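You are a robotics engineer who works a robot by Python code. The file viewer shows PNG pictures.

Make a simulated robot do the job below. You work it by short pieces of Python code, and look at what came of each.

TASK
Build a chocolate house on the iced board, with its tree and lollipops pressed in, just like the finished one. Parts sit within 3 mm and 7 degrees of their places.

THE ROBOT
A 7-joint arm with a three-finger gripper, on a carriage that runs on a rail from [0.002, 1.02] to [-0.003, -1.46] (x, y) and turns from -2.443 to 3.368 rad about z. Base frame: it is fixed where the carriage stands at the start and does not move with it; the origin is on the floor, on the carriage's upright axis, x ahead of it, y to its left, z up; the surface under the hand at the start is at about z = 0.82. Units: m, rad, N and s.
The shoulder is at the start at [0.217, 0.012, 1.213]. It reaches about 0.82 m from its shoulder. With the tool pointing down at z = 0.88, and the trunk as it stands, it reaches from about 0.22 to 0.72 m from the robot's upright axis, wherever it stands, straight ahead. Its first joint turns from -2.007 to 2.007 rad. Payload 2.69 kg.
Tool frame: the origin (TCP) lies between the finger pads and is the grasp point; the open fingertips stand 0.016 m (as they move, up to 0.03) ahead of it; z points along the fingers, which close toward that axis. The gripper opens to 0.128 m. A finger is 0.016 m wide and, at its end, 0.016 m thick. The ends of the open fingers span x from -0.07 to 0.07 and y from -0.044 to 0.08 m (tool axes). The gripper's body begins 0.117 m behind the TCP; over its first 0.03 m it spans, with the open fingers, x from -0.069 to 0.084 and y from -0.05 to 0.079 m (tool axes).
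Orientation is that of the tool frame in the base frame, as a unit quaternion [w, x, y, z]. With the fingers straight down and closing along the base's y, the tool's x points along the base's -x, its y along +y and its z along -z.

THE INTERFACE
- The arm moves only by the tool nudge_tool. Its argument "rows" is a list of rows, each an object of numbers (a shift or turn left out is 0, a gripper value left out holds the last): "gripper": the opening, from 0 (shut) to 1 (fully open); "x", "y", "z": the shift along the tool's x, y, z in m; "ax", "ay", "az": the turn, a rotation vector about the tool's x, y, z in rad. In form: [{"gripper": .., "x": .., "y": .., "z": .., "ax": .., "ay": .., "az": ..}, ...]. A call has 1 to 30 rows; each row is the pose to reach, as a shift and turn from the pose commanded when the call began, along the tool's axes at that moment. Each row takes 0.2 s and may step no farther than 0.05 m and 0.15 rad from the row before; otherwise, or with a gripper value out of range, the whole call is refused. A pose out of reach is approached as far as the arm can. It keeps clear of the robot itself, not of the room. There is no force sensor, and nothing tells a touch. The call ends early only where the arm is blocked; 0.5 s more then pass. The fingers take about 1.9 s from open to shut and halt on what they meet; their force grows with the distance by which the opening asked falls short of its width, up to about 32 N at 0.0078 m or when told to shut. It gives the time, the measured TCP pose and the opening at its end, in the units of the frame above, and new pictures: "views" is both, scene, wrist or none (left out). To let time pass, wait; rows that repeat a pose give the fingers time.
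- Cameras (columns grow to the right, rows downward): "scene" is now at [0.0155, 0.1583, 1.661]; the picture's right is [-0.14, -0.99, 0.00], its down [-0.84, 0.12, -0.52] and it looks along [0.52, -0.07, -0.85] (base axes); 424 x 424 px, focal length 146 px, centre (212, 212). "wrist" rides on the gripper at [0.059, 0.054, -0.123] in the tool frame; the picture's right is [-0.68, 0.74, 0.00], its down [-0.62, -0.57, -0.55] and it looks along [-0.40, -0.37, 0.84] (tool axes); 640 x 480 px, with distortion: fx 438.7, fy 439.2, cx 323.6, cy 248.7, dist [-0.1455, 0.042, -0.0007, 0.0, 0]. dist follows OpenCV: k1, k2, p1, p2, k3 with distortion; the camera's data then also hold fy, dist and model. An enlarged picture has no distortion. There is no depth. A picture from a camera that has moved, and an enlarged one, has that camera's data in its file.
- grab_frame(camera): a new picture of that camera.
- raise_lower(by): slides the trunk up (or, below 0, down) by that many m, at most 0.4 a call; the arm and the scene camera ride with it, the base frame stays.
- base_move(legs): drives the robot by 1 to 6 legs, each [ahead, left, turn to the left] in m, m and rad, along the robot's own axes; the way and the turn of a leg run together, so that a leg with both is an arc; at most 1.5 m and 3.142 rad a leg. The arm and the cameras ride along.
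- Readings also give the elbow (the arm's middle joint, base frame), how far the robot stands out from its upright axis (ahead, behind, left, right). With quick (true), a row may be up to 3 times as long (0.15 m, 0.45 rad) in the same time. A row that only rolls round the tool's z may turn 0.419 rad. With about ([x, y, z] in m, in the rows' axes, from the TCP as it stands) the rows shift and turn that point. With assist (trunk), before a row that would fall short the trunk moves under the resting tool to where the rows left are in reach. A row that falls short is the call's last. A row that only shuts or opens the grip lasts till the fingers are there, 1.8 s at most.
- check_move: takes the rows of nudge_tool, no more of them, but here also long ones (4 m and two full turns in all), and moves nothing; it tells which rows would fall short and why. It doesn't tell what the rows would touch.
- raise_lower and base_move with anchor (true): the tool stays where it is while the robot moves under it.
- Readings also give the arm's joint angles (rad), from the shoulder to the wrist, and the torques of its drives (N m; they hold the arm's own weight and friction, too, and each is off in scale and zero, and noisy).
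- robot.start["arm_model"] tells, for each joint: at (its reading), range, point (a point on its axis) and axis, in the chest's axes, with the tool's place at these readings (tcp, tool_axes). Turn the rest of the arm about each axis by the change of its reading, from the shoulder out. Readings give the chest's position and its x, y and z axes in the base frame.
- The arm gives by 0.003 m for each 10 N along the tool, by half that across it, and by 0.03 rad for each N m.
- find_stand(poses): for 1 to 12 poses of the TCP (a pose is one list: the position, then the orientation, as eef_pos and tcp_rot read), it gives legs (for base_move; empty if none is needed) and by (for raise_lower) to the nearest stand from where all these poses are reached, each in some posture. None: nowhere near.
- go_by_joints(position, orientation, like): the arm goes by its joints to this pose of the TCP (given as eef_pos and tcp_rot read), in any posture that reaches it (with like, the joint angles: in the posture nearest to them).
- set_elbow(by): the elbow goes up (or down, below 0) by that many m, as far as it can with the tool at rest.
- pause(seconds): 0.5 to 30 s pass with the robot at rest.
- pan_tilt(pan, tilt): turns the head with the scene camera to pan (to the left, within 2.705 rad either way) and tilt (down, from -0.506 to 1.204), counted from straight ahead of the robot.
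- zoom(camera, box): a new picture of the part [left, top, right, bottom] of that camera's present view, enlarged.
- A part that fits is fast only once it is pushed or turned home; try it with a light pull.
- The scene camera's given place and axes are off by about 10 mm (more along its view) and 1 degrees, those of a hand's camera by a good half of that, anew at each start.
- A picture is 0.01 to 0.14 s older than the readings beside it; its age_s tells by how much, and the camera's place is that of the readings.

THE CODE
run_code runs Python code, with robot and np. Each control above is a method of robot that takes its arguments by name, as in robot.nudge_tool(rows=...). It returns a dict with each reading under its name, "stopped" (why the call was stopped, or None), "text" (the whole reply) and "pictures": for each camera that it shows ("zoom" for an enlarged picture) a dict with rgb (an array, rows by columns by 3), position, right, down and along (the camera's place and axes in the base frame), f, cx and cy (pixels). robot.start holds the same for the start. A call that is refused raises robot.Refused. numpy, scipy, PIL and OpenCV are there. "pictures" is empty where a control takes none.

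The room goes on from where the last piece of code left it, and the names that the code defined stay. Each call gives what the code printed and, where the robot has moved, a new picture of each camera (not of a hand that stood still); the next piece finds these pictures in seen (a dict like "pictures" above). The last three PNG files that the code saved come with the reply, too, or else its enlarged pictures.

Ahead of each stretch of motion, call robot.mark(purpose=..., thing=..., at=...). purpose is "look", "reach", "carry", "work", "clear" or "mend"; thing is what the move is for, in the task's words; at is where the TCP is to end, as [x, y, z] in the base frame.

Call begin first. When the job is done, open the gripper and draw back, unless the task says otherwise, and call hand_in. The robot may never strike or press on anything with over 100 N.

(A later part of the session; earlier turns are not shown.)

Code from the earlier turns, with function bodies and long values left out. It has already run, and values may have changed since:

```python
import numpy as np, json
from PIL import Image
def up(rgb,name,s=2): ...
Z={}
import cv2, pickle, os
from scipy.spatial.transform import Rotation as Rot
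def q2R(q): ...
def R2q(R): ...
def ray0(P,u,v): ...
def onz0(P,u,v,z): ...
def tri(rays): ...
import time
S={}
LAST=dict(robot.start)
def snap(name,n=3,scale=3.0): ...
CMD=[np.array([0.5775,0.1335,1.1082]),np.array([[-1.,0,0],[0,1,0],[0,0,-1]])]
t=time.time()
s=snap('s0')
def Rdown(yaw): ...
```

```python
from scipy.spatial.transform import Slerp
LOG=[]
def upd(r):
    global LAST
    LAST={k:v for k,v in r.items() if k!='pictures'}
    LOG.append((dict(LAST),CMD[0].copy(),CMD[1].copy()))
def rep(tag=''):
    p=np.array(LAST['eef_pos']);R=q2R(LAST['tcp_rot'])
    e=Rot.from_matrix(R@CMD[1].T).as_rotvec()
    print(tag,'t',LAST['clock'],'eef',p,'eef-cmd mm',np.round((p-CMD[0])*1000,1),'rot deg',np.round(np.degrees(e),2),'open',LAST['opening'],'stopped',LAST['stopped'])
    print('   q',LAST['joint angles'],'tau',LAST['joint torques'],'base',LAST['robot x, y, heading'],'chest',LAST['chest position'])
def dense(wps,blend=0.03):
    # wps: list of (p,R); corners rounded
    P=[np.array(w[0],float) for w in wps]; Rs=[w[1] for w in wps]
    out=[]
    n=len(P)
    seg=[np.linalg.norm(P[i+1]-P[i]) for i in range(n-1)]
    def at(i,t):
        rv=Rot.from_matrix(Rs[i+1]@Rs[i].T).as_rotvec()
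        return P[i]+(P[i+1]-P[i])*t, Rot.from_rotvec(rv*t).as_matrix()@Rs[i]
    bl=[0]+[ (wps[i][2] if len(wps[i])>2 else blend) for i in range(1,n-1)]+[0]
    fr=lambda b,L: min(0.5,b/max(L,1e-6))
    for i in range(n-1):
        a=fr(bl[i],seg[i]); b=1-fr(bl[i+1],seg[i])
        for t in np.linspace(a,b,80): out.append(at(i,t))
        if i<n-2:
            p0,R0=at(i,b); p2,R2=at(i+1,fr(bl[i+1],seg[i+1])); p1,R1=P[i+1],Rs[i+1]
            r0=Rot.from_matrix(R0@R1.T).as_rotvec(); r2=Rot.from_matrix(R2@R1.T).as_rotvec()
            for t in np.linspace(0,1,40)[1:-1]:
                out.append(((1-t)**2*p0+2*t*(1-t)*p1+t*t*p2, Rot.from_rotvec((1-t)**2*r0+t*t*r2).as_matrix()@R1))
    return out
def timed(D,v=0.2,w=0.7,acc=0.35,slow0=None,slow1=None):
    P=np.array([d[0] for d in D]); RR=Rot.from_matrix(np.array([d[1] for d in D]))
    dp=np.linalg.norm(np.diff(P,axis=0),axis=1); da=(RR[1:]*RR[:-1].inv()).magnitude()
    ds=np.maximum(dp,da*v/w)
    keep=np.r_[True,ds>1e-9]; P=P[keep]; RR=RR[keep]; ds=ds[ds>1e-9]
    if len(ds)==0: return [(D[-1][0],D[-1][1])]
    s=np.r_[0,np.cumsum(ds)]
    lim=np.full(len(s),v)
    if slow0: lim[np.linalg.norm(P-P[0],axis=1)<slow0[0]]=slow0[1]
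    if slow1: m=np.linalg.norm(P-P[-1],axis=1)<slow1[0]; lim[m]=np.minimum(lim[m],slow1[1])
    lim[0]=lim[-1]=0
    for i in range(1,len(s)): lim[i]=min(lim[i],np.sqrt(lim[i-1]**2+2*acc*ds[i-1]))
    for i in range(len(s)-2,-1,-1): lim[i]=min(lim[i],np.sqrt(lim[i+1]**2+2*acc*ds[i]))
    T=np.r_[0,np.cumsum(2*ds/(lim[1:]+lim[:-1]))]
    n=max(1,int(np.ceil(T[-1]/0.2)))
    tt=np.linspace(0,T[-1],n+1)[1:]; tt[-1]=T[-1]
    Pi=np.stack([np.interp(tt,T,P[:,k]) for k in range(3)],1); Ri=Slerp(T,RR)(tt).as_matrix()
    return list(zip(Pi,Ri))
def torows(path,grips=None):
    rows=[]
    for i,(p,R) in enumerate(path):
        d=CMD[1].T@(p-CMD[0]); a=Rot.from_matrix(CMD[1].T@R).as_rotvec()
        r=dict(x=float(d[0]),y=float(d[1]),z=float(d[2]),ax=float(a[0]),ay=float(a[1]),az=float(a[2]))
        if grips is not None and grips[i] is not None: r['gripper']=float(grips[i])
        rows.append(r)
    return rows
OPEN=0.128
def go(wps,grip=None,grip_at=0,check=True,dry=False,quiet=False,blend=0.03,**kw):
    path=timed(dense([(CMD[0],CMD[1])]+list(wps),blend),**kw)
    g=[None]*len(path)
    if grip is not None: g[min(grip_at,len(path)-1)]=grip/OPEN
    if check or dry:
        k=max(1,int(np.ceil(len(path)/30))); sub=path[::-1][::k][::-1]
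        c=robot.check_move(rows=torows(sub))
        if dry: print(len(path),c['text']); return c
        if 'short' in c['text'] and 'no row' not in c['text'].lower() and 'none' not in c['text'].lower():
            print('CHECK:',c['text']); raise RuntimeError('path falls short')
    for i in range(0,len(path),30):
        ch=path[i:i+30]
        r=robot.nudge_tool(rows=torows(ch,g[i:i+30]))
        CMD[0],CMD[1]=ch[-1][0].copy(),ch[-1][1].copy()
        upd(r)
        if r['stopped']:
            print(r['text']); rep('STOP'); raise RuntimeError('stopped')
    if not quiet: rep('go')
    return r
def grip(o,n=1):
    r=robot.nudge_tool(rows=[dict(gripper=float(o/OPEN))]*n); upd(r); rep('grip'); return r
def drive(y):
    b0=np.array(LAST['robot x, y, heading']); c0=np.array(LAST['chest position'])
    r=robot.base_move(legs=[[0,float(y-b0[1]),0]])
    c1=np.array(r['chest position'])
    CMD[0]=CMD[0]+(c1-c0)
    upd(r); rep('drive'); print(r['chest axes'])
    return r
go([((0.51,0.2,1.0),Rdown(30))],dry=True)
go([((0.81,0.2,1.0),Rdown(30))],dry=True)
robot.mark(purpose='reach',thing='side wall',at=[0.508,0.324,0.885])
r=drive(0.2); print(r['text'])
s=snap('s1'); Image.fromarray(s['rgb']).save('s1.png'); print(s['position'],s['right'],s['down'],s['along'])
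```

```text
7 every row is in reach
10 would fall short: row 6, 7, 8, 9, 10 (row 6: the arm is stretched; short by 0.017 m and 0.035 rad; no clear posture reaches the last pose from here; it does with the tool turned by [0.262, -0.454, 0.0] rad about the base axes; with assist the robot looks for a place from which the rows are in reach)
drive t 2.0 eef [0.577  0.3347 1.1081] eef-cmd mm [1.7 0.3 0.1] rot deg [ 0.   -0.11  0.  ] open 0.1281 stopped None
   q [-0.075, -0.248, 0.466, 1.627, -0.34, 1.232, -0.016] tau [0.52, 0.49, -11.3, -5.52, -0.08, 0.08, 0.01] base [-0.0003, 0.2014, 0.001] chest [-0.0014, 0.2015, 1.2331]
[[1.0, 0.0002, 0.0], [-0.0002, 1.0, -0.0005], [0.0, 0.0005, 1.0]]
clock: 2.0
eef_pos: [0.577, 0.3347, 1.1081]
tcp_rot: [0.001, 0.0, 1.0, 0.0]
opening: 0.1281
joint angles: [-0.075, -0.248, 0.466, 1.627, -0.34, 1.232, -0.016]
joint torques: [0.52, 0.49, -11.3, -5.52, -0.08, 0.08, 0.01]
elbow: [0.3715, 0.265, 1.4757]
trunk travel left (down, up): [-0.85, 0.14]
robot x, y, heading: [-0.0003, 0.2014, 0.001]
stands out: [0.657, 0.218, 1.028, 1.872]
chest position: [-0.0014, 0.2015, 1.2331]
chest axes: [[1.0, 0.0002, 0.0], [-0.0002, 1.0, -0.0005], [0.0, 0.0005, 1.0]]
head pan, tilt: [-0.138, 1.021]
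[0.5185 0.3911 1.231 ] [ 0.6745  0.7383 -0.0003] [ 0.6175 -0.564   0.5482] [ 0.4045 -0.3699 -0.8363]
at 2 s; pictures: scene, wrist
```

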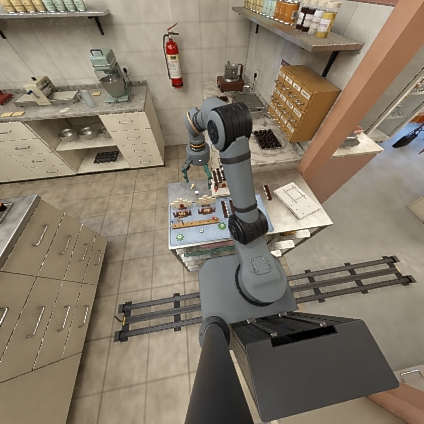

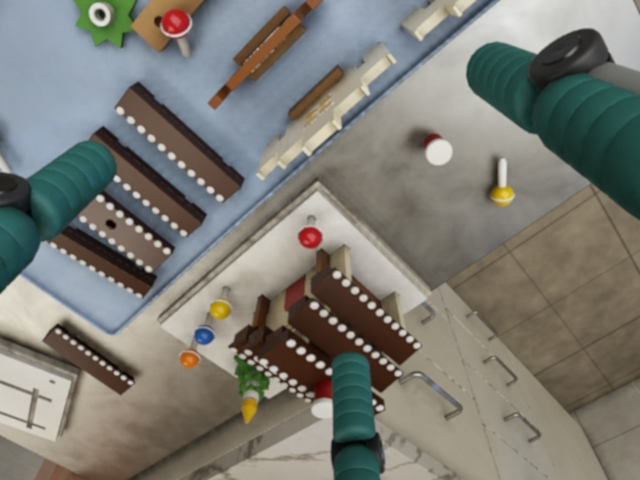

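View /workdir/runs/start0/s1.png

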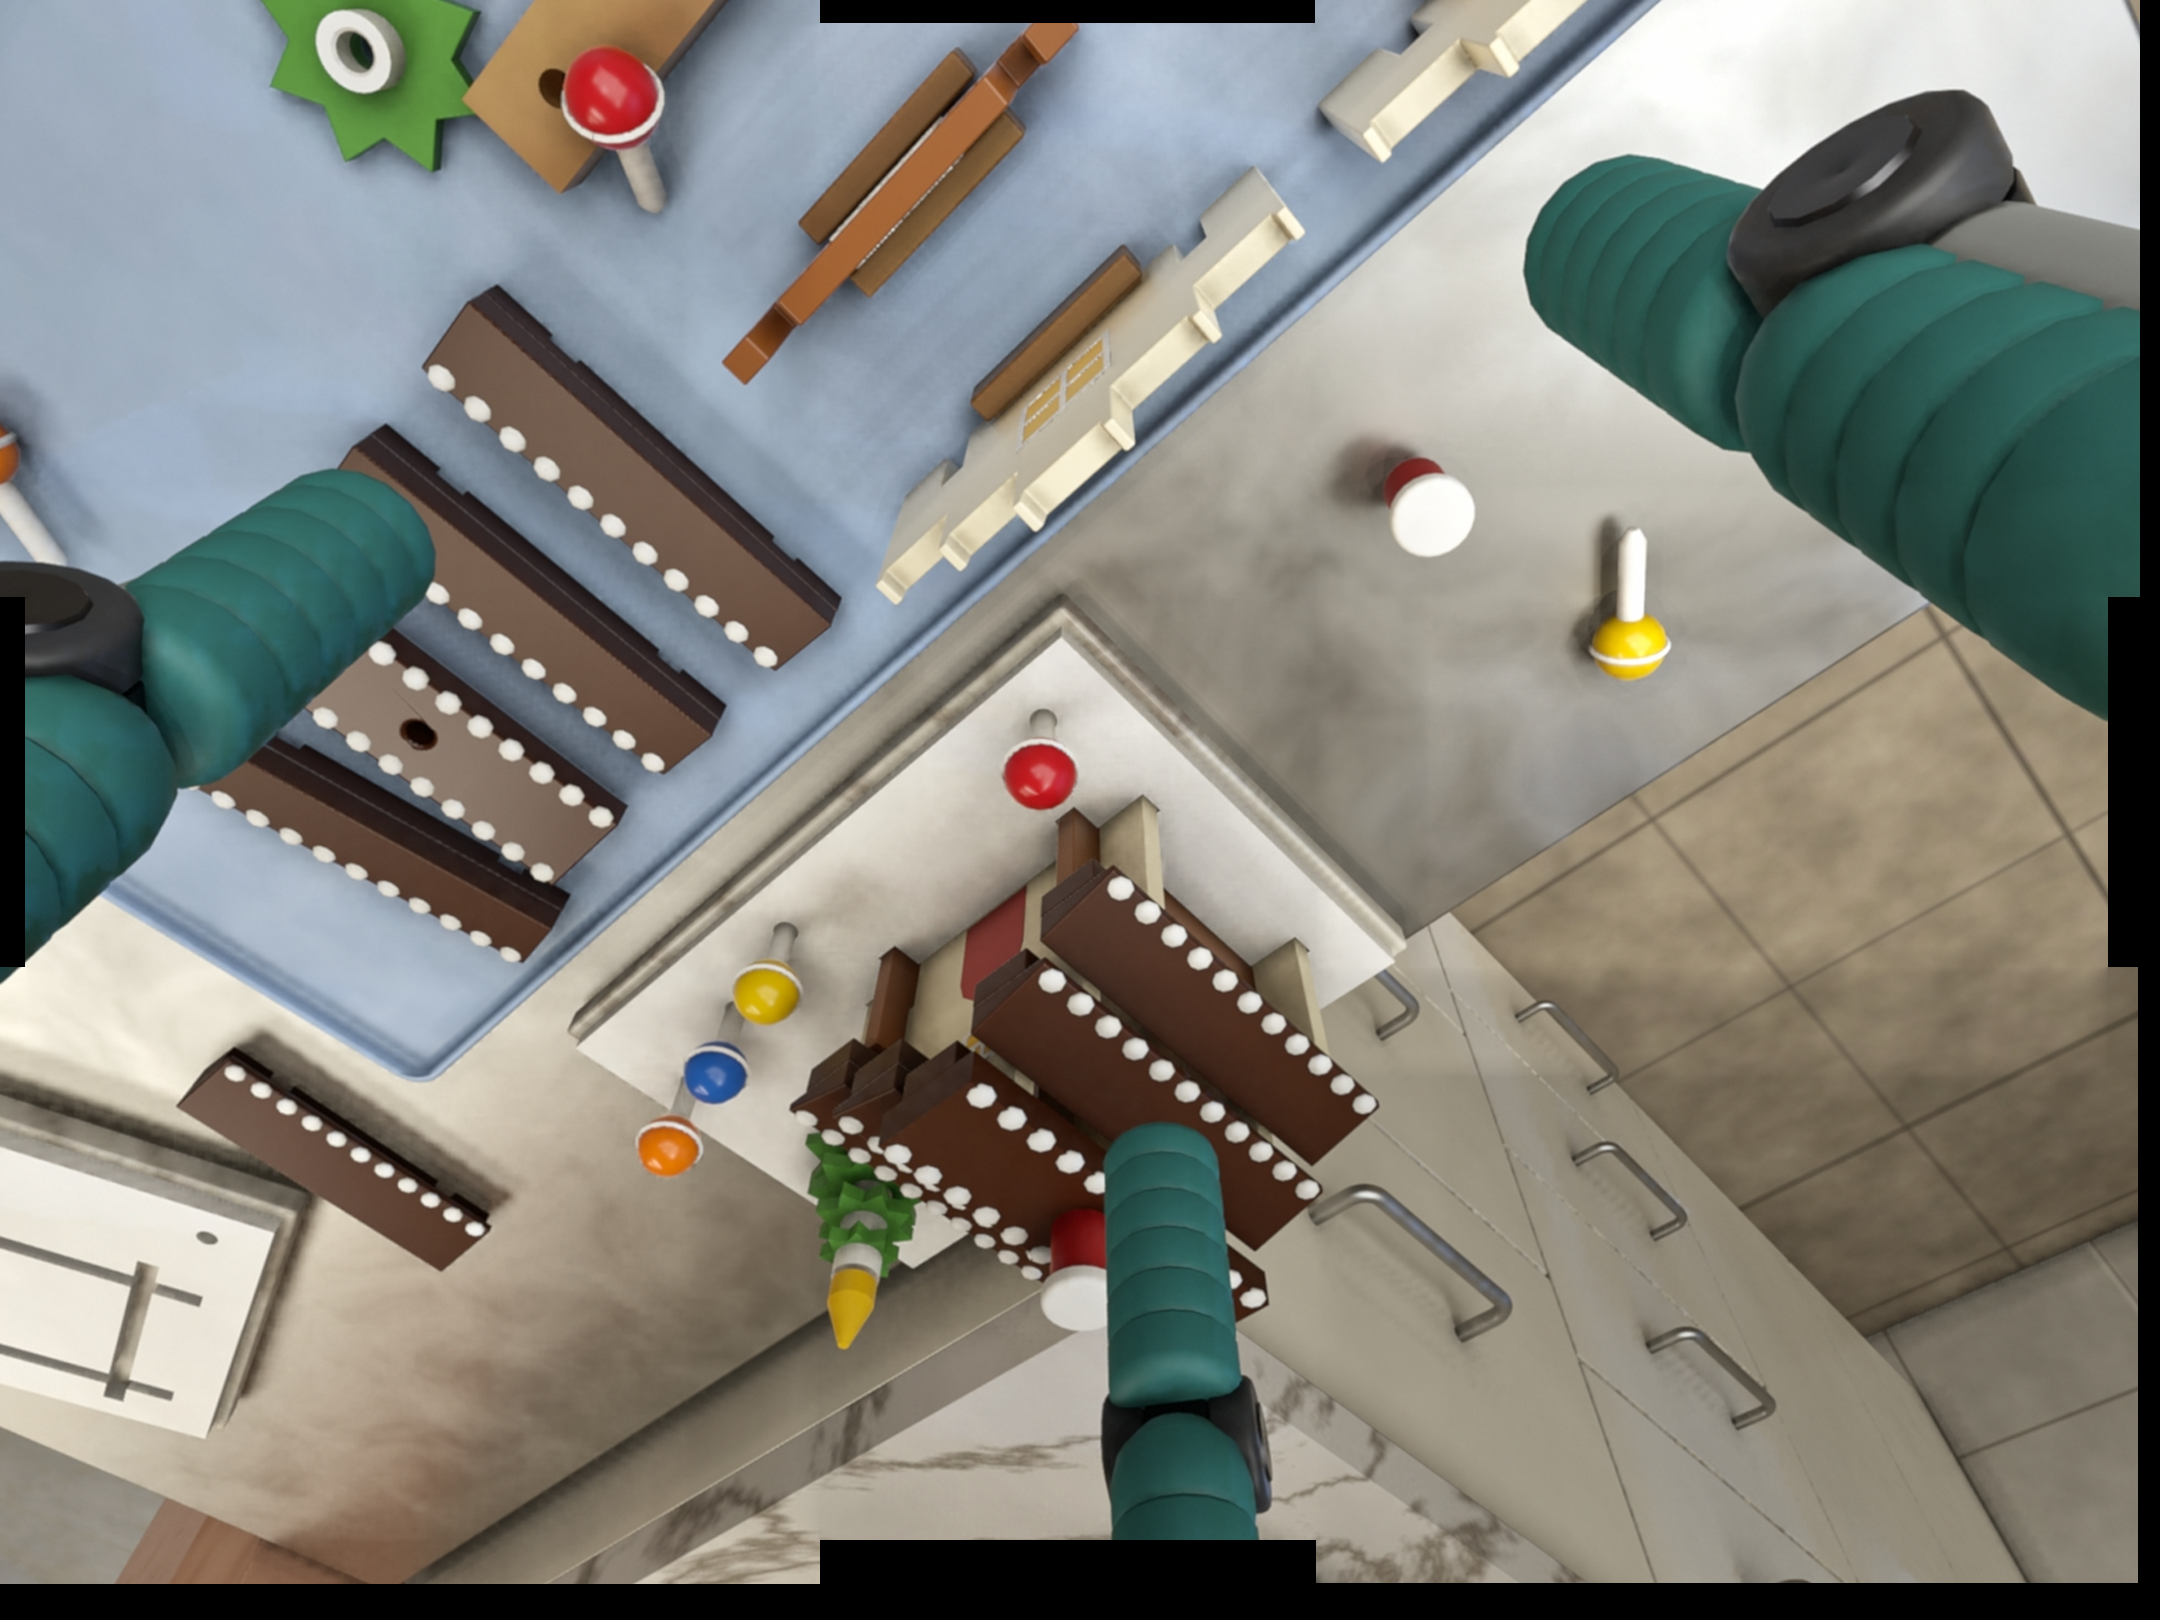

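```python
for n,b in dict(s1hand=[172,135,232,195],s1board=[255,175,320,240],s1left=[165,180,235,250]).items():
    r=robot.zoom(camera='scene',box=b); Z[n]=r['pictures']['zoom']; up(Z[n]['rgb'],n+'.png')
print({a:b for a,b in Z[n].items() if a!='rgb'})
```

```text
{'position': array([0.0155, 0.361 , 1.6609]), 'right': array([-0.1375, -0.9905,  0.0005]), 'down': array([-0.8443,  0.117 , -0.5229]), 'along': array([ 0.5179, -0.0723, -0.8524]), 'f': 882.8, 'cx': 284.7, 'cy': 193.8, 'age_s': 0.024}
at 2 s; pictures: s1hand.png, s1board.png, s1left.png
```

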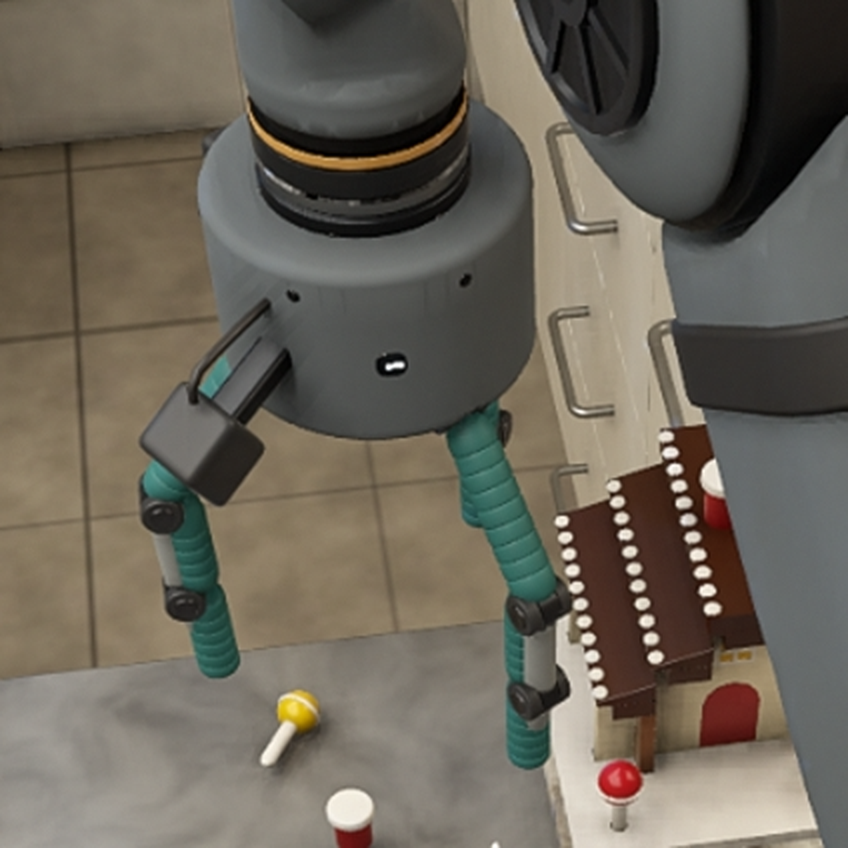

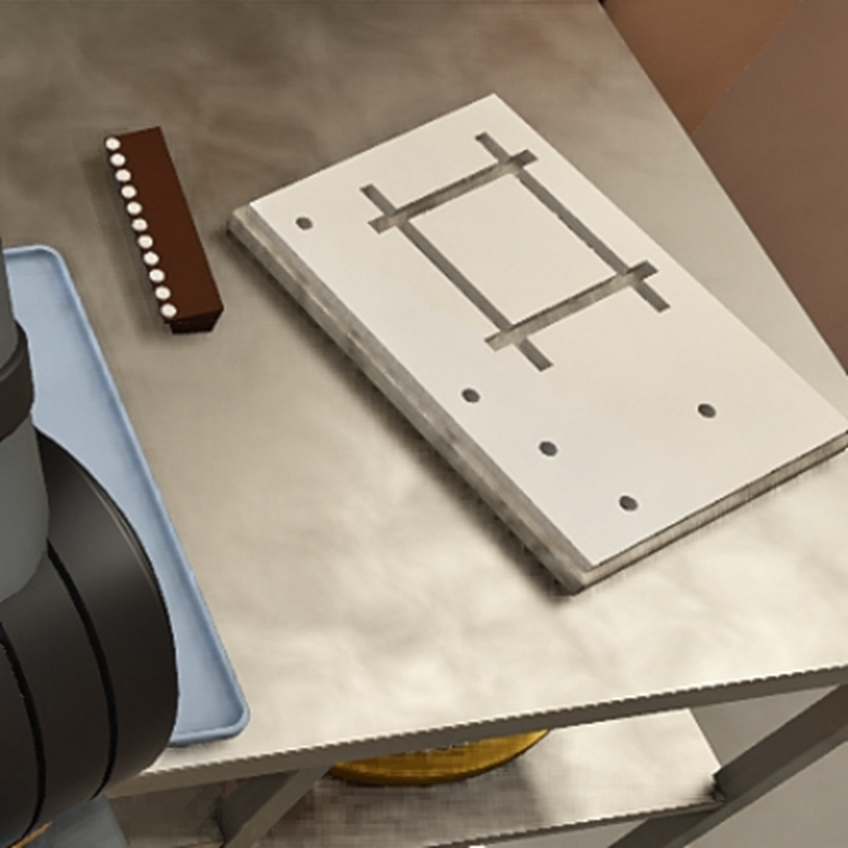

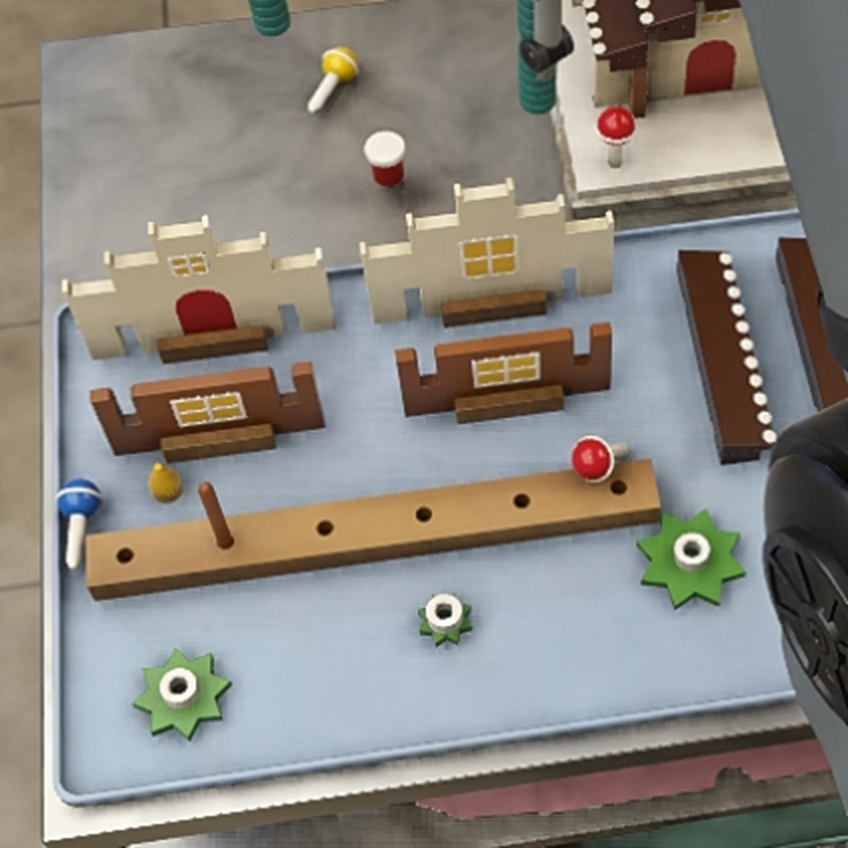

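```python
def go(wps,grip=None,grip_at=0,check=True,dry=False,quiet=False,blend=0.03,**kw):
    path=timed(dense([(CMD[0],CMD[1])]+list(wps),blend),**kw)
    g=[None]*len(path)
    if grip is not None: g[min(grip_at,len(path)-1)]=grip/OPEN
    if check or dry:
        k=max(1,int(np.ceil(len(path)/30))); sub=path[::-1][::k][::-1]
        c=robot.check_move(rows=torows(sub))
        if dry: print(len(path),c['text']); return c
        if 'every row is in reach' not in c['text']:
            print('CHECK:',c['text']); raise RuntimeError('path falls short')
    for i in range(0,len(path),30):
        ch=path[i:i+30]
        r=robot.nudge_tool(rows=torows(ch,g[i:i+30]))
        CMD[0],CMD[1]=ch[-1][0].copy(),ch[-1][1].copy()
        upd(r)
        if r['stopped']:
            print(r['text']); rep('STOP'); raise RuntimeError('stopped')
    if not quiet: rep('go')
    return r
CMD[0]=np.array([0.5775,0.1335+0.2027,1.1080])
go([((0.511,0.326,0.975),Rdown(30))],grip=0.04)
s=snap('s2'); Image.fromarray(s['rgb']).save('s2.png'); print(s['position'],s['right'],s['down'],s['along'])
```

```text
go t 3.8 eef [0.5094 0.3247 0.975 ] eef-cmd mm [-1.6 -1.3  0. ] rot deg [-0.13 -0.39  0.27] open 0.0397 stopped None
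   q [0.007, -0.408, 0.592, 2.126, -0.129, 0.489, -0.244] tau [0.08, 0.05, -10.94, -3.26, 0.0, 0.07, -0.1] base [-0.0003, 0.2018, 0.001] chest [-0.0015, 0.2013, 1.2331]
[0.431  0.3433 1.0971] [0.2149 0.9766 0.0003] [ 0.8147 -0.1795  0.5513] [ 0.5385 -0.1183 -0.8343]
at 4 s; pictures: scene, wrist
```

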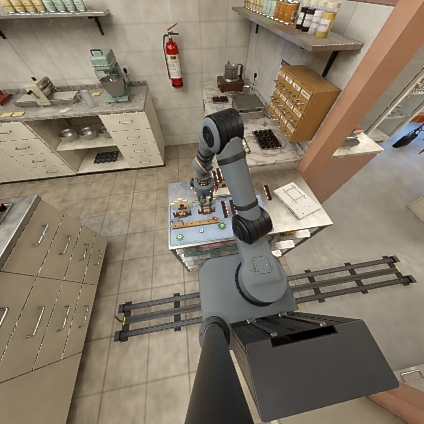

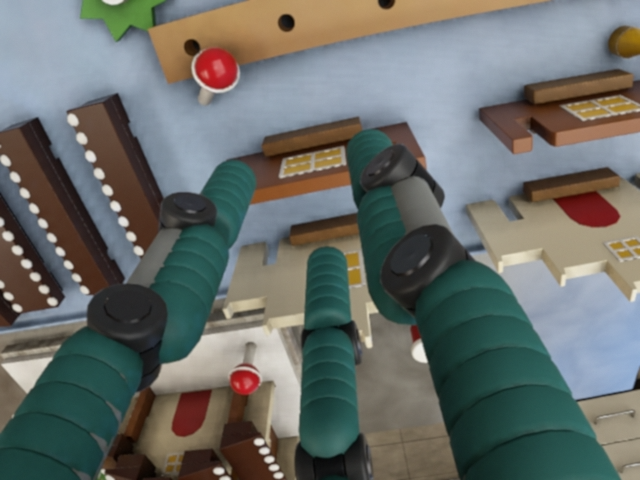

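View /workdir/runs/start0/s2.png

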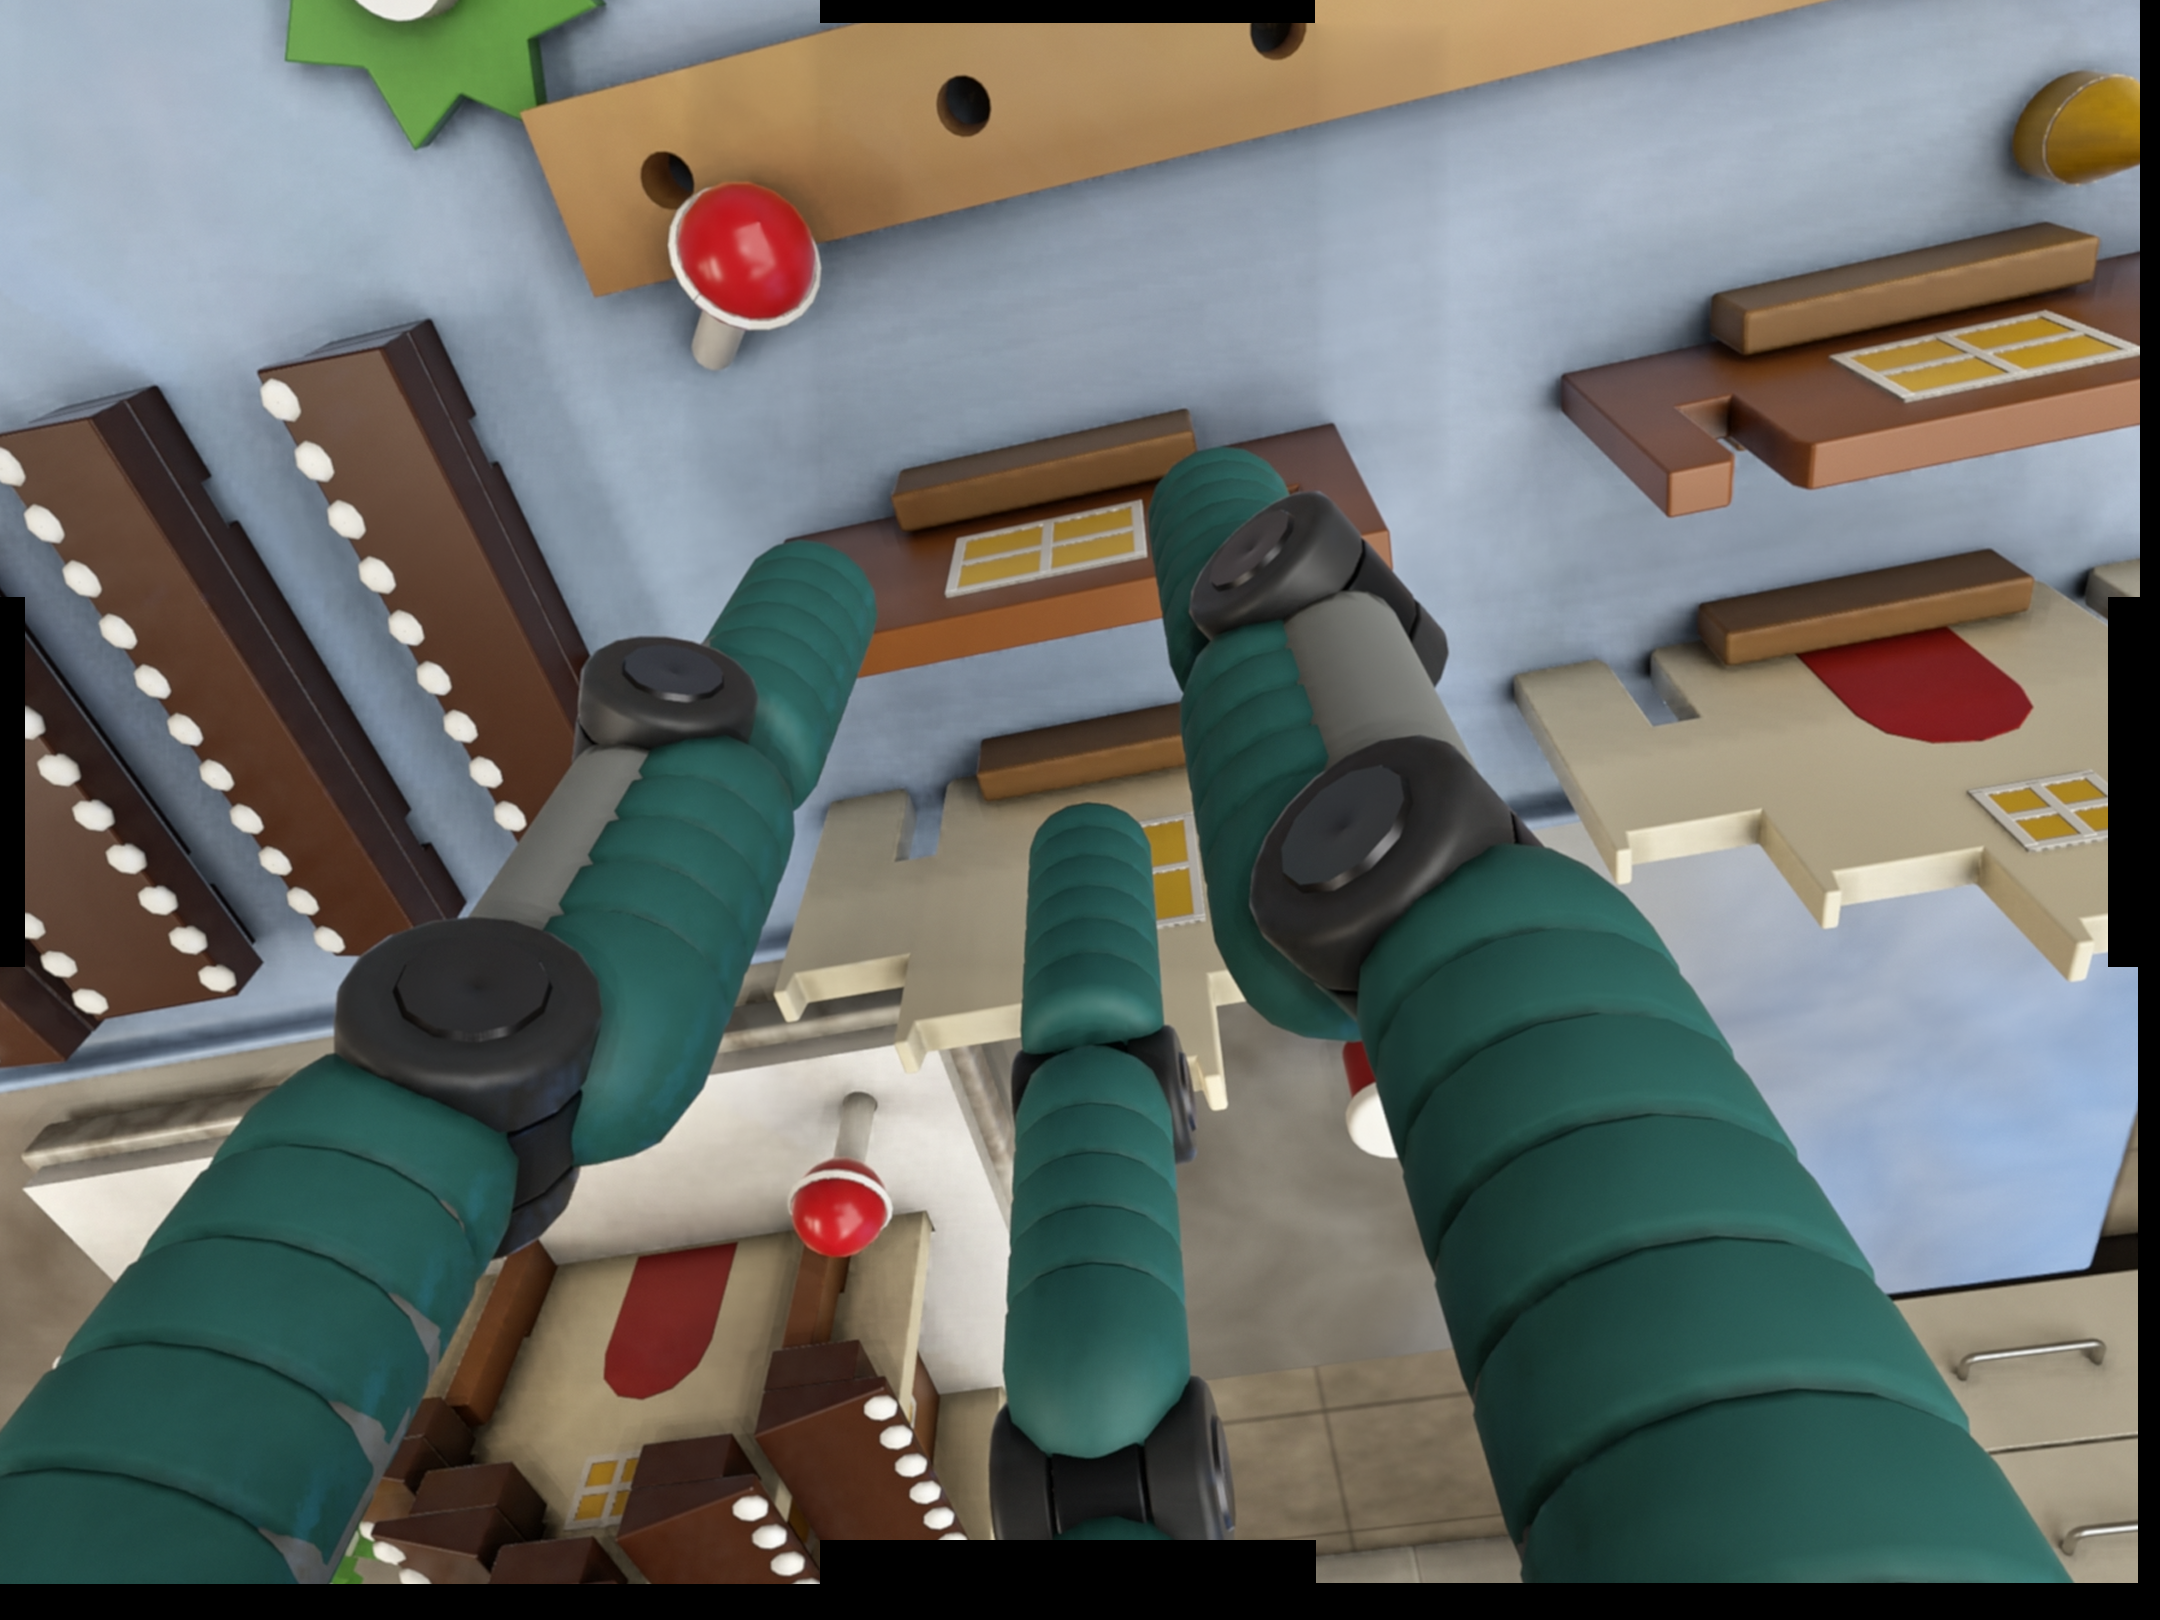

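```python
from scipy.optimize import least_squares
from PIL import ImageDraw
def camR(P): 
    M=np.stack([P['right'],P['down'],P['along']],1); U,_,Vt=np.linalg.svd(M); return U@Vt
def blob(name,u,v,r=26,mode='white'):
    im=S[name]['rgb']; u0=int(max(0,u-r)); v0=int(max(0,v-r))
    c=im[v0:int(v+r),u0:int(u+r)].astype(float)
    g=c.min(2) if mode=='white' else -c.mean(2)
    ctr=np.median(g[int(v)-v0-2:int(v)-v0+3,int(u)-u0-2:int(u)-u0+3])
    if mode=='white':
        m=(g>ctr*0.72)&((c[...,0]-c[...,2])>-6)
    else:
        bg=np.percentile(g,15); m=g>(bg+0.35*(ctr-bg))
    m=cv2.morphologyEx(m.astype(np.uint8),cv2.MORPH_OPEN,np.ones((5,5),np.uint8))
    n,l=cv2.connectedComponents(m); k=l[int(v)-v0,int(u)-u0]
    if k==0: return None
    ys,xs=np.nonzero(l==k)
    if xs.min()==0 or ys.min()==0 or xs.max()==c.shape[1]-1 or ys.max()==c.shape[0]-1: return None
    return np.array([xs.mean()+u0,ys.mean()+v0])
OBS={}
def addrow(view,nm,i0,pts,step=1,r=30):
    for k,(u,v) in enumerate(pts):
        b=blob(view,u,v,r)
        if b is None or np.hypot(b[0]-u,b[1]-v)>5: print('skip',view,nm,i0+k*step,b); continue
        OBS.setdefault(f'{nm}_{i0+k*step}',{})[view]=(b[0],b[1],0.7)
addrow('s0','Rr',0,[(604,158),(642,194),(679,231),(715,267),(750,301),(784,335),(817,368),(849,400),(880,431),(911,462),(941,491)])
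addrow('s0','Rl',0,[(688,53),(726,94),(763,133),(799,172),(834,209),(868,245),(901,280),(933,314),(965,348),(995,381),(1025,412)])
addrow('s0','B2',10,[(1091,343),(1062,310),(1032,276),(1001,241),(970,206),(937,170),(904,131),(870,93),(835,53)],-1)
addrow('s0','B1',10,[(1257,187),(1228,150),(1198,112),(1168,73)],-1)
addrow('s0','B3',0,[(525,371),(564,398),(601,424),(638,450),(674,476),(709,501),(743,525),(776,548),(810,572),(842,595),(874,617)])
addrow('s0','B4',0,[(520,786),(547,809),(574,831),(600,853),(626,874),(651,895),(675,916),(698,936),(722,956),(745,975),(767,994)])
addrow('s0','HLU',0,[(1691,521),(1717,557),(1742,593),(1765,626),(1789,660),(1811,691),(1833,722),(1854,753),(1875,782),(1895,811),(1914,838)])
addrow('s0','HLL',10,[(1972,741),(1954,712),(1935,683),(1916,653)],-1)
addrow('s0','HRl',0,[(1631,646),(1659,681),(1686,716),(1712,749)])
addrow('s1','B1',0,[(440,377),(477,408),(512,439),(546,468),(580,497),(612,525),(645,553),(676,580),(706,605),(736,631),(765,656)])
addrow('s1','B2',10,[(652,762),(623,739),(594,716),(564,692),(533,668),(501,643),(469,619)],-1)
addrow('s1','Rl',10,[(601,817),(571,795),(541,772),(511,749),(480,726),(448,701),(414,678),(381,653)],-1)
addrow('s1','Rr',10,[(541,872),(512,851),(483,830),(453,808),(422,787),(390,764),(358,741),(324,717)],-1)
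addrow('s1','B3',10,[(510,955),(480,938),(450,922),(420,905),(388,888),(356,871),(323,854),(290,836),(256,818),(223,799)],-1)
addrow('s1','B4',0,[(234,1072),(261,1089),(287,1106),(312,1123),(336,1139),(360,1154),(384,1170),(407,1185),(430,1199),(452,1214),(474,1228)])
addrow('s1','HLL',0,[(1120,887),(1147,911),(1174,935),(1199,957),(1225,980),(1249,1002),(1273,1023),(1297,1044),(1320,1064),(1342,1084),(1364,1103)])
addrow('s1','HLU',0,[(1051,980),(1080,1004),(1108,1026),(1135,1048),(1161,1070),(1187,1091),(1212,1111),(1237,1131),(1261,1151),(1284,1171),(1307,1189)])
addrow('s1','HRl',0,[(981,1096),(1011,1118),(1041,1140),(1069,1161)])
addrow('s2','B1',0,[(280,399),(314,461),(346,519),(377,575),(406,627),(434,678),(460,726),(486,772),(510,816)],r=36)
addrow('s2','B2',1,[(44,523),(82,578),(118,631),(152,681),(185,729),(216,774),(246,818),(274,860),(302,901),(329,939)],r=36)
addrow('s2','Rl',10,[(217,978),(188,939),(158,900),(126,858),(93,815),(59,769)],-1,r=36)
addrow('s2','Rr',10,[(90,1001),(58,964)],-1,r=36)
addrow('s2','HLL',0,[(880,1407),(896,1437),(910,1464),(925,1491),(938,1517)])
addrow('s2','HLU',0,[(750,1507),(769,1535),(787,1562)])
def addpt(nm,sig=1.5,**kw):
    for k,(u,v) in kw.items(): OBS.setdefault(nm,{})[k]=(u,v,sig)
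def crops(items,name='crop.png',half=40,k=5,cols=4):
    tiles=[]
    for it in items:
        view,u,v=it[:3]
        P=S[view] if view in S else Z[view]
        im=Image.fromarray(P['rgb']); u0=int(round(u))-half; v0=int(round(v))-half
        t=im.crop((u0,v0,u0+2*half,v0+2*half)).resize((2*half*k,2*half*k),Image.BICUBIC)
        d=ImageDraw.Draw(t); x=(u-u0+0.5)*k; y=(v-v0+0.5)*k
        for a,b in[((x-14,y),(x-4,y)),((x+4,y),(x+14,y)),((x,y-14),(x,y-4)),((x,y+4),(x,y+14))]: d.line([a,b],fill=(255,0,255))
        d.text((3,3),f'{view} {u:.0f},{v:.0f} '+(str(it[3]) if len(it)>3 else ''),fill=(0,255,0)); tiles.append(t)
    rows=(len(tiles)+cols-1)//cols; w=2*half*k
    out=Image.new('RGB',(w*min(cols,len(tiles)),w*rows))
    for i,t in enumerate(tiles): out.paste(t,((i%cols)*w,(i//cols)*w))
    out.save(name)
print(len(OBS))
for n in S:
    s=S[n]; Rt=s['cmd'][1]; print(n,'cam in cmd tool',Rt.T@(s['position']-s['cmd'][0]),Rot.from_matrix(Rt.T@camR(s)).as_rotvec(), '| in eef',q2R(s['q']).T@(s['position']-s['eef']),Rot.from_matrix(q2R(s['q']).T@camR(s)).as_rotvec())
crops([('s1',465,99),('s1',563,191),('s2',521,114),('s2',594,296),('s1',1063,639),('s2',944,1043),('s0',935,740),('s1',577,1046),('s2',25,1189),('s0',544,993),('s1',274,1232),('s0',426,1262),('s1',205,1439),('s1',1383,161),('s2',1618,884),('s2',1333,424)])
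```

```text
91
s0 cam in cmd tool [ 0.0589  0.0548 -0.1233] [-0.2935 -0.6679  2.235 ] | in eef [ 0.0573  0.0542 -0.1235] [-0.2913 -0.6669  2.235 ]
s1 cam in cmd tool [ 0.0568  0.0567 -0.123 ] [-0.2934 -0.6664  2.2319] | in eef [ 0.0583  0.0564 -0.123 ] [-0.2912 -0.6654  2.2319]
s2 cam in cmd tool [ 0.0606  0.055  -0.1221] [-0.296  -0.6704  2.231 ] | in eef [ 0.0578  0.0549 -0.1227] [-0.292  -0.6633  2.2377]
at 4 s; pictures: crop.png
```

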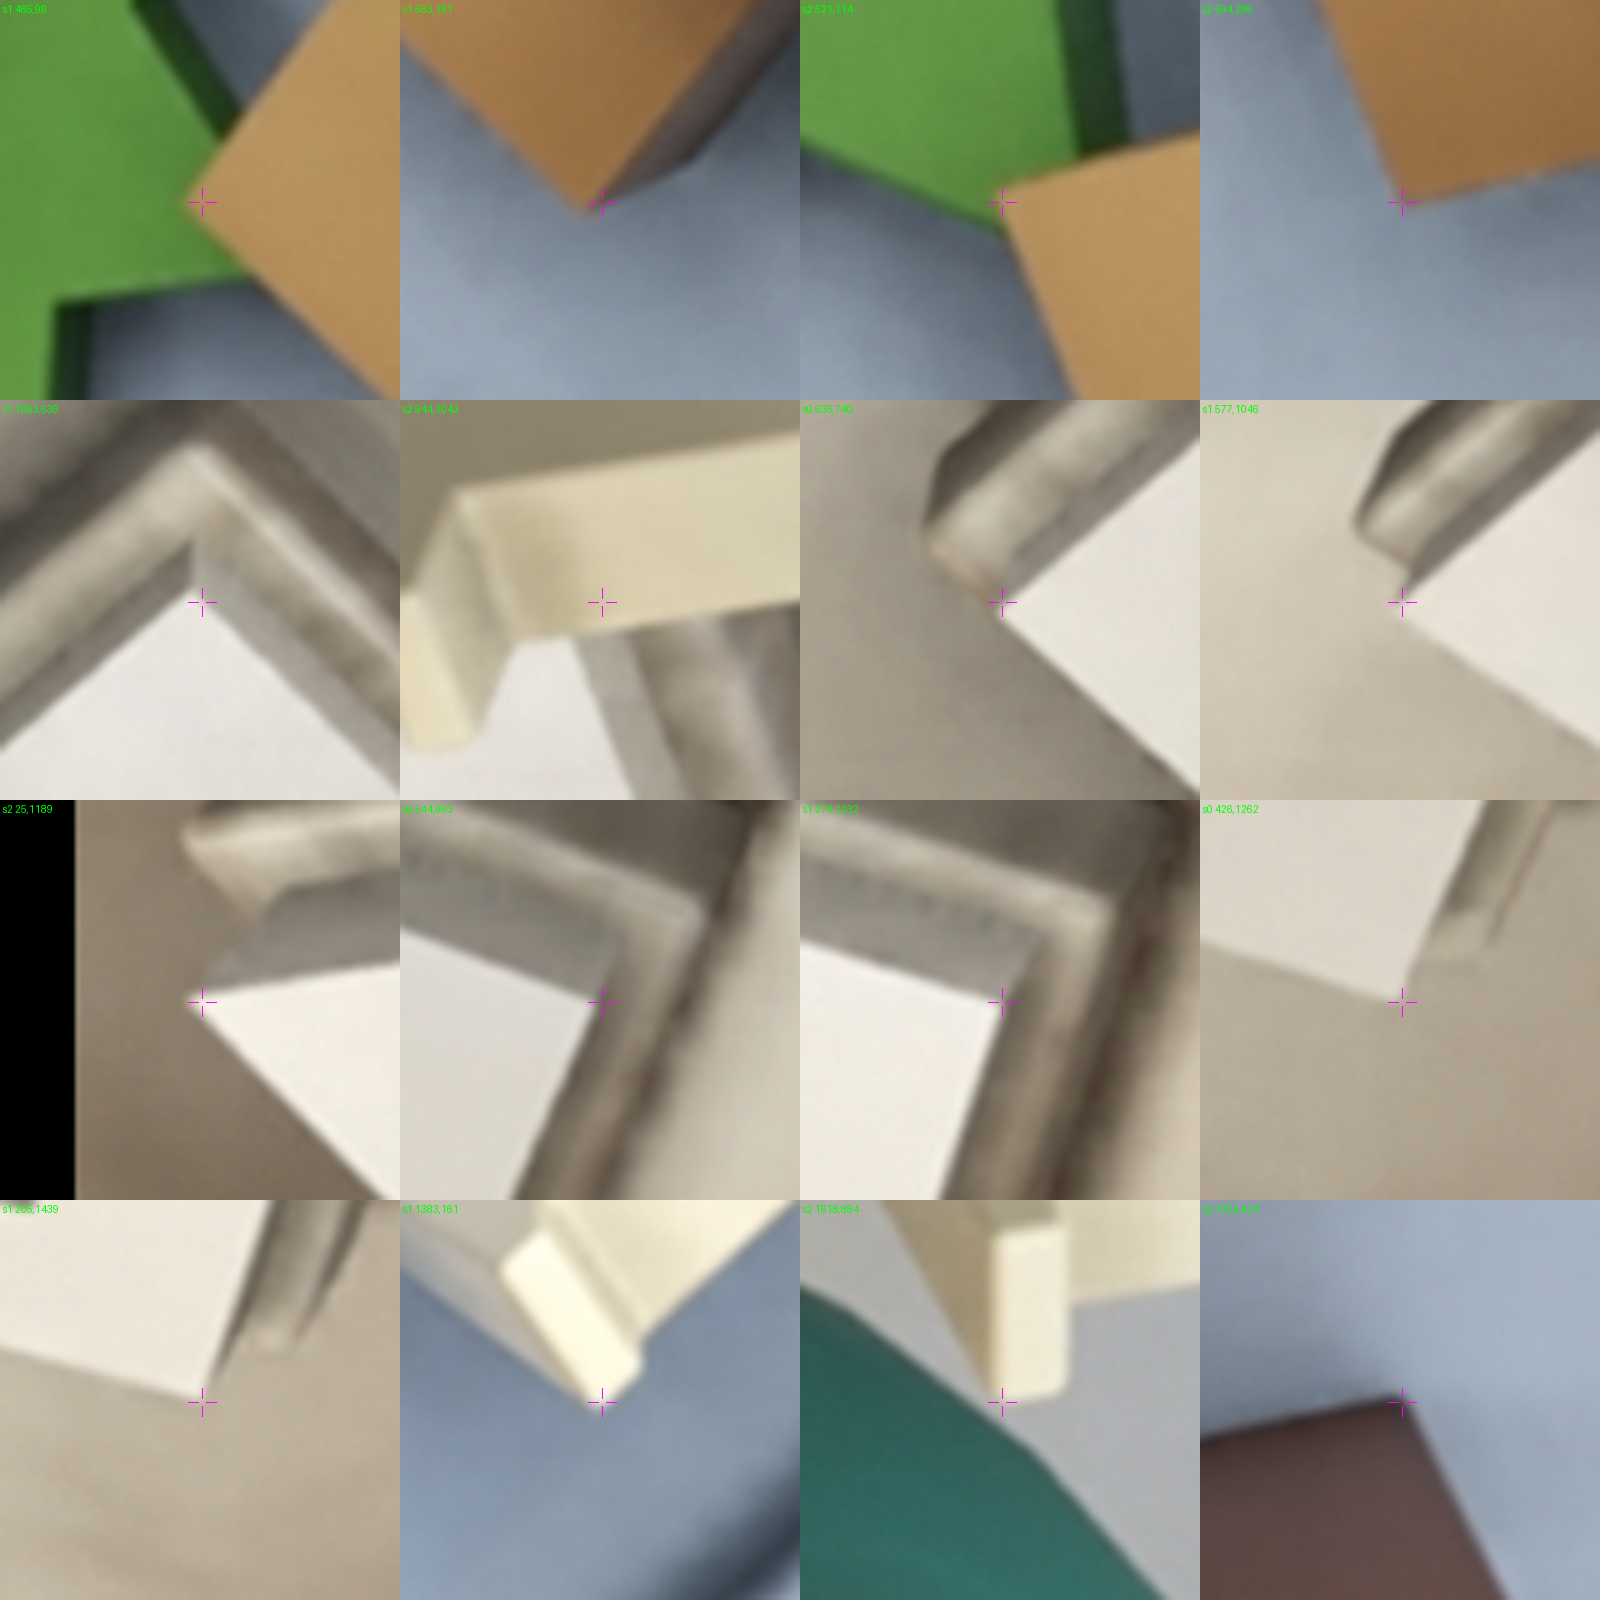

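```python
addpt('rackA',s1=(461,99),s2=(520,111)); addpt('rackB',s1=(560,194),s2=(595,298))
addpt('HbFR',s0=(933,741),s1=(575,1047),s2=(22,1188))
addpt('bFL',s0=(543,993),s1=(274,1232)); addpt('bBL',s0=(426,1262),s1=(205,1439))
for v,(u,w) in dict(s0=(464,1000),s1=(206,1238)).items():
    b=blob(v,u,w,22,'dark'); print(b); addpt('hRed',0.7,**{v:b})
MNOM=(np.array([0.0585,0.0548,-0.1230]),Rot.from_rotvec([-0.293,-0.667,2.234]).as_matrix())
MOUNT=[MNOM[0].copy(),MNOM[1].copy()]
POSE={}  # refined camera poses
PTS={}
def toolmeas(n):
    s=S[n]; Rc=camR(s); R1=Rc@MNOM[1].T; p1=s['position']-R1@MNOM[0]
    return (s['eef'],q2R(s['q'])),(p1,R1)
def cam(n):
    if n in POSE: return POSE[n]
    if n in Z: return np.array(Z[n]['position']),camR(Z[n])
    (p0,R0),(p1,R1)=toolmeas(n); p=(p0+p1)/2; R=Rot.from_matrix([R0,R1]).mean().as_matrix()
    return p+R@MOUNT[0],R@MOUNT[1]
def intr(n): s=S[n] if n in S else Z[n]; return s['f'],s['cx'],s['cy']
def ray(n,u,v,c=None):
    p,R=c or cam(n); f,cx,cy=intr(n); d=R@np.array([(u-cx)/f,(v-cy)/f,1]); return p,d/np.linalg.norm(d)
def onz(n,u,v,z,c=None):
    o,d=ray(n,u,v,c); return o+d*(z-o[2])/d[2]
def proj(n,X,c=None):
    p,R=c or cam(n); f,cx,cy=intr(n); Y=(np.asarray(X,float)-p)@R
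    return np.stack([cx+f*Y[...,0]/Y[...,2],cy+f*Y[...,1]/Y[...,2]],-1)
def T(**kw):
    p,e=tri([ray(n,*uv[:2]) for n,uv in kw.items()]); return p,np.round(np.array(e)*1000,2)
LEVEL=[['B1_','B2_','B3_'],['Rl_','Rr_'],['B4_'],['HLU_'],['HLL_'],['rack'],['bFL','bBL','hRed']]
def BA(views,extra=None,verbose=True):
    names=[k for k,o in OBS.items() if sum(v in views for v in o)>=2]
    X0=np.array([PTS[k] if k in PTS else tri([ray(v,*o[:2]) for v,o in OBS[k].items() if v in views])[0] for k in names])
    nv=len(views); meas=[toolmeas(v) for v in views]
    base=[]
    for v in views:
        p,R=cam(v); Rt=R@MOUNT[1].T; base.append((p-Rt@MOUNT[0],Rt))
    ob=[(views.index(v),i,*o) for i,k in enumerate(names) for v,o in OBS[k].items() if v in views]
    ob=np.array(ob); vi=ob[:,0].astype(int); pi=ob[:,1].astype(int)
    K=np.array([intr(v) for v in views])
    groups=[[i for i,k in enumerate(names) if any(k.startswith(g) for g in G)] for G in LEVEL]
    def unpack(x):
        mp=MNOM[0]+x[:3]; mR=Rot.from_rotvec(x[3:6]).as_matrix()@MNOM[1]
        tl=[(base[i][0]+x[8+6*i:11+6*i],Rot.from_rotvec(x[11+6*i:14+6*i]).as_matrix()@base[i][1]) for i in range(nv)]
        return mp,mR,tl,X0+x[8+6*nv:].reshape(-1,3)
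    def res(x):
        mp,mR,tl,X=unpack(x)
        cp=np.array([p+R@mp for p,R in tl]); cR=np.array([R@mR for p,R in tl])
        Y=np.einsum('ni,nij->nj',X[pi]-cp[vi],cR[vi])
        uv=K[vi,1:3]+K[vi,0:1]*(1+x[6])*Y[:,:2]/Y[:,2:]
        r=[((uv-ob[:,2:4])/ob[:,4:5]).ravel(),x[:3]/0.005,x[3:6]/0.009,[x[6]/FSIG,x[7]]]
        for i in range(nv):
            for p,R in meas[i]:
                r+=[(tl[i][0]-p)/np.array([0.001,0.001,0.0005]),Rot.from_matrix(tl[i][1]@R.T).as_rotvec()/0.003]
            r+=[Rot.from_matrix(tl[i][1]@S[views[i]]['cmd'][1].T).as_rotvec()/0.004]
        for g in groups:
            if len(g)>1: r.append((X[g,2]-X[g,2].mean())/0.0003)
        if extra: r.append(extra(mp,mR,dict(zip(views,tl)),dict(zip(names,X))))
        return np.concatenate(r)
    x0=np.zeros(8+6*nv+X0.size); x0[:3]=MOUNT[0]-MNOM[0]; x0[3:6]=Rot.from_matrix(MOUNT[1]@MNOM[1].T).as_rotvec()
    sol=least_squares(res,x0,loss='soft_l1',f_scale=2,x_scale=0.001,max_nfev=30)
    mp,mR,tl,X=unpack(sol.x); MOUNT[0],MOUNT[1]=mp,mR
    for v,(p,R) in zip(views,tl): POSE[v]=(p+R@mp,R@mR)
    PTS.update(dict(zip(names,X)))
    e=sol.fun[:2*len(ob)].reshape(-1,2)*ob[:,4:5]
    cov=np.linalg.inv(sol.jac.T@sol.jac); sd=np.sqrt(np.diag(cov))
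    print('rms px',np.sqrt((e**2).mean()),'mount d mm',sol.x[:3]*1000,'sd',sd[:3]*1000,'rot deg',np.degrees(sol.x[3:6]),'sd',np.degrees(sd[3:6]),'f',sol.x[6],sd[6])
    if verbose:
        for j in np.argsort(-np.linalg.norm(e,axis=1))[:5]: print('  worst',names[pi[j]],views[vi[j]],e[j])
        for v,(p,R),m in zip(views,tl,meas):
            c=S[v]['cmd']
            print(v,p,'eef',np.round((m[0][0]-p)*1e3,1),'cam',np.round((m[1][0]-p)*1e3,1),'cmd',np.round((c[0]-p)*1e3,1),'| deg',np.round(np.degrees(Rot.from_matrix(R@c[1].T).as_rotvec()),2))
FSIG=0.01
BA(['s0','s1','s2'])
for k in ['B1_0','B1_8','B1_10','B2_1','B2_10','B3_1','B3_10','Rl_3','Rl_10','Rr_3','Rr_10','B4_0','B4_10','HLU_0','HLU_10','HLL_0','HLL_10','HRl_0','rackA','rackB','HbFR','bFL','bBL','hRed']:
    print(k,PTS.get(k))
```

```text
[ 463.8853 1000.2029]
[ 206.5346 1237.5899]
rms px 0.10931328203602902 mount d mm [-7.9341 -3.6705 -0.0001] sd [2.4938 1.9163 4.9999] rot deg [0.2804 0.1508 0.3902] sd [0.1284 0.143  0.2759] f 0.0029221293849667354 0.004889061510309966
  worst HbFR s0 [0.7255 0.222 ]
  worst HbFR s1 [-0.5882  0.2068]
  worst bBL s1 [ 0.5533 -0.2092]
  worst rackA s1 [ 0.3643 -0.4131]
  worst bBL s0 [-0.4865  0.0951]
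s0 [0.5769 0.1336 1.1082] eef [-0.8  0.5 -0.1] cam [ 0.2 -0.2  0.3] cmd [ 0.6 -0.1 -0. ] | deg [ 0.   -0.06 -0.  ]
s1 [0.5767 0.3354 1.1081] eef [ 0.3 -0.7 -0. ] cam [ 0.4  1.  -0.1] cmd [-1.4 -1.  -0.1] | deg [-0.02 -0.05  0.01]
s2 [0.5095 0.3252 0.9747] eef [-0.1 -0.5  0.3] cam [ 0.  -0.  -0.3] cmd [1.5 0.8 0.3] | deg [-0.06 -0.22  0.15]
B1_0 [0.4769 0.1814 0.8512]
B1_8 [0.5724 0.1808 0.8512]
B1_10 [0.5962 0.1806 0.8512]
B2_1 None
B2_10 [0.5959 0.1219 0.8512]
B3_1 [0.5045 0.0006 0.8512]
B3_10 [0.6109 0.0146 0.8512]
Rl_3 [0.5122 0.097  0.8588]
Rl_10 [0.5958 0.0965 0.8589]
Rr_3 [0.512  0.0629 0.8589]
Rr_10 [0.5956 0.0624 0.8589]
B4_0 [ 0.5718 -0.1245  0.8467]
B4_10 [ 0.6909 -0.1353  0.8467]
HLU_0 [0.7013 0.2106 0.9428]
HLU_10 [0.8208 0.2104 0.9428]
HLL_0 [0.7014 0.2373 0.9229]
HLL_10 [0.8209 0.2372 0.9229]
HRl_0 [0.7015 0.1844 0.9705]
rackA [0.4426 0.2478 0.854 ]
rackB [0.4725 0.2476 0.854 ]
HbFR [ 0.6534 -0.0019  0.8558]
bFL [ 0.6293 -0.1893  0.8557]
bBL [ 0.6849 -0.36    0.8557]
hRed [ 0.6111 -0.2144  0.8557]
at 4 s; pictures: none, as the robot has not moved
```

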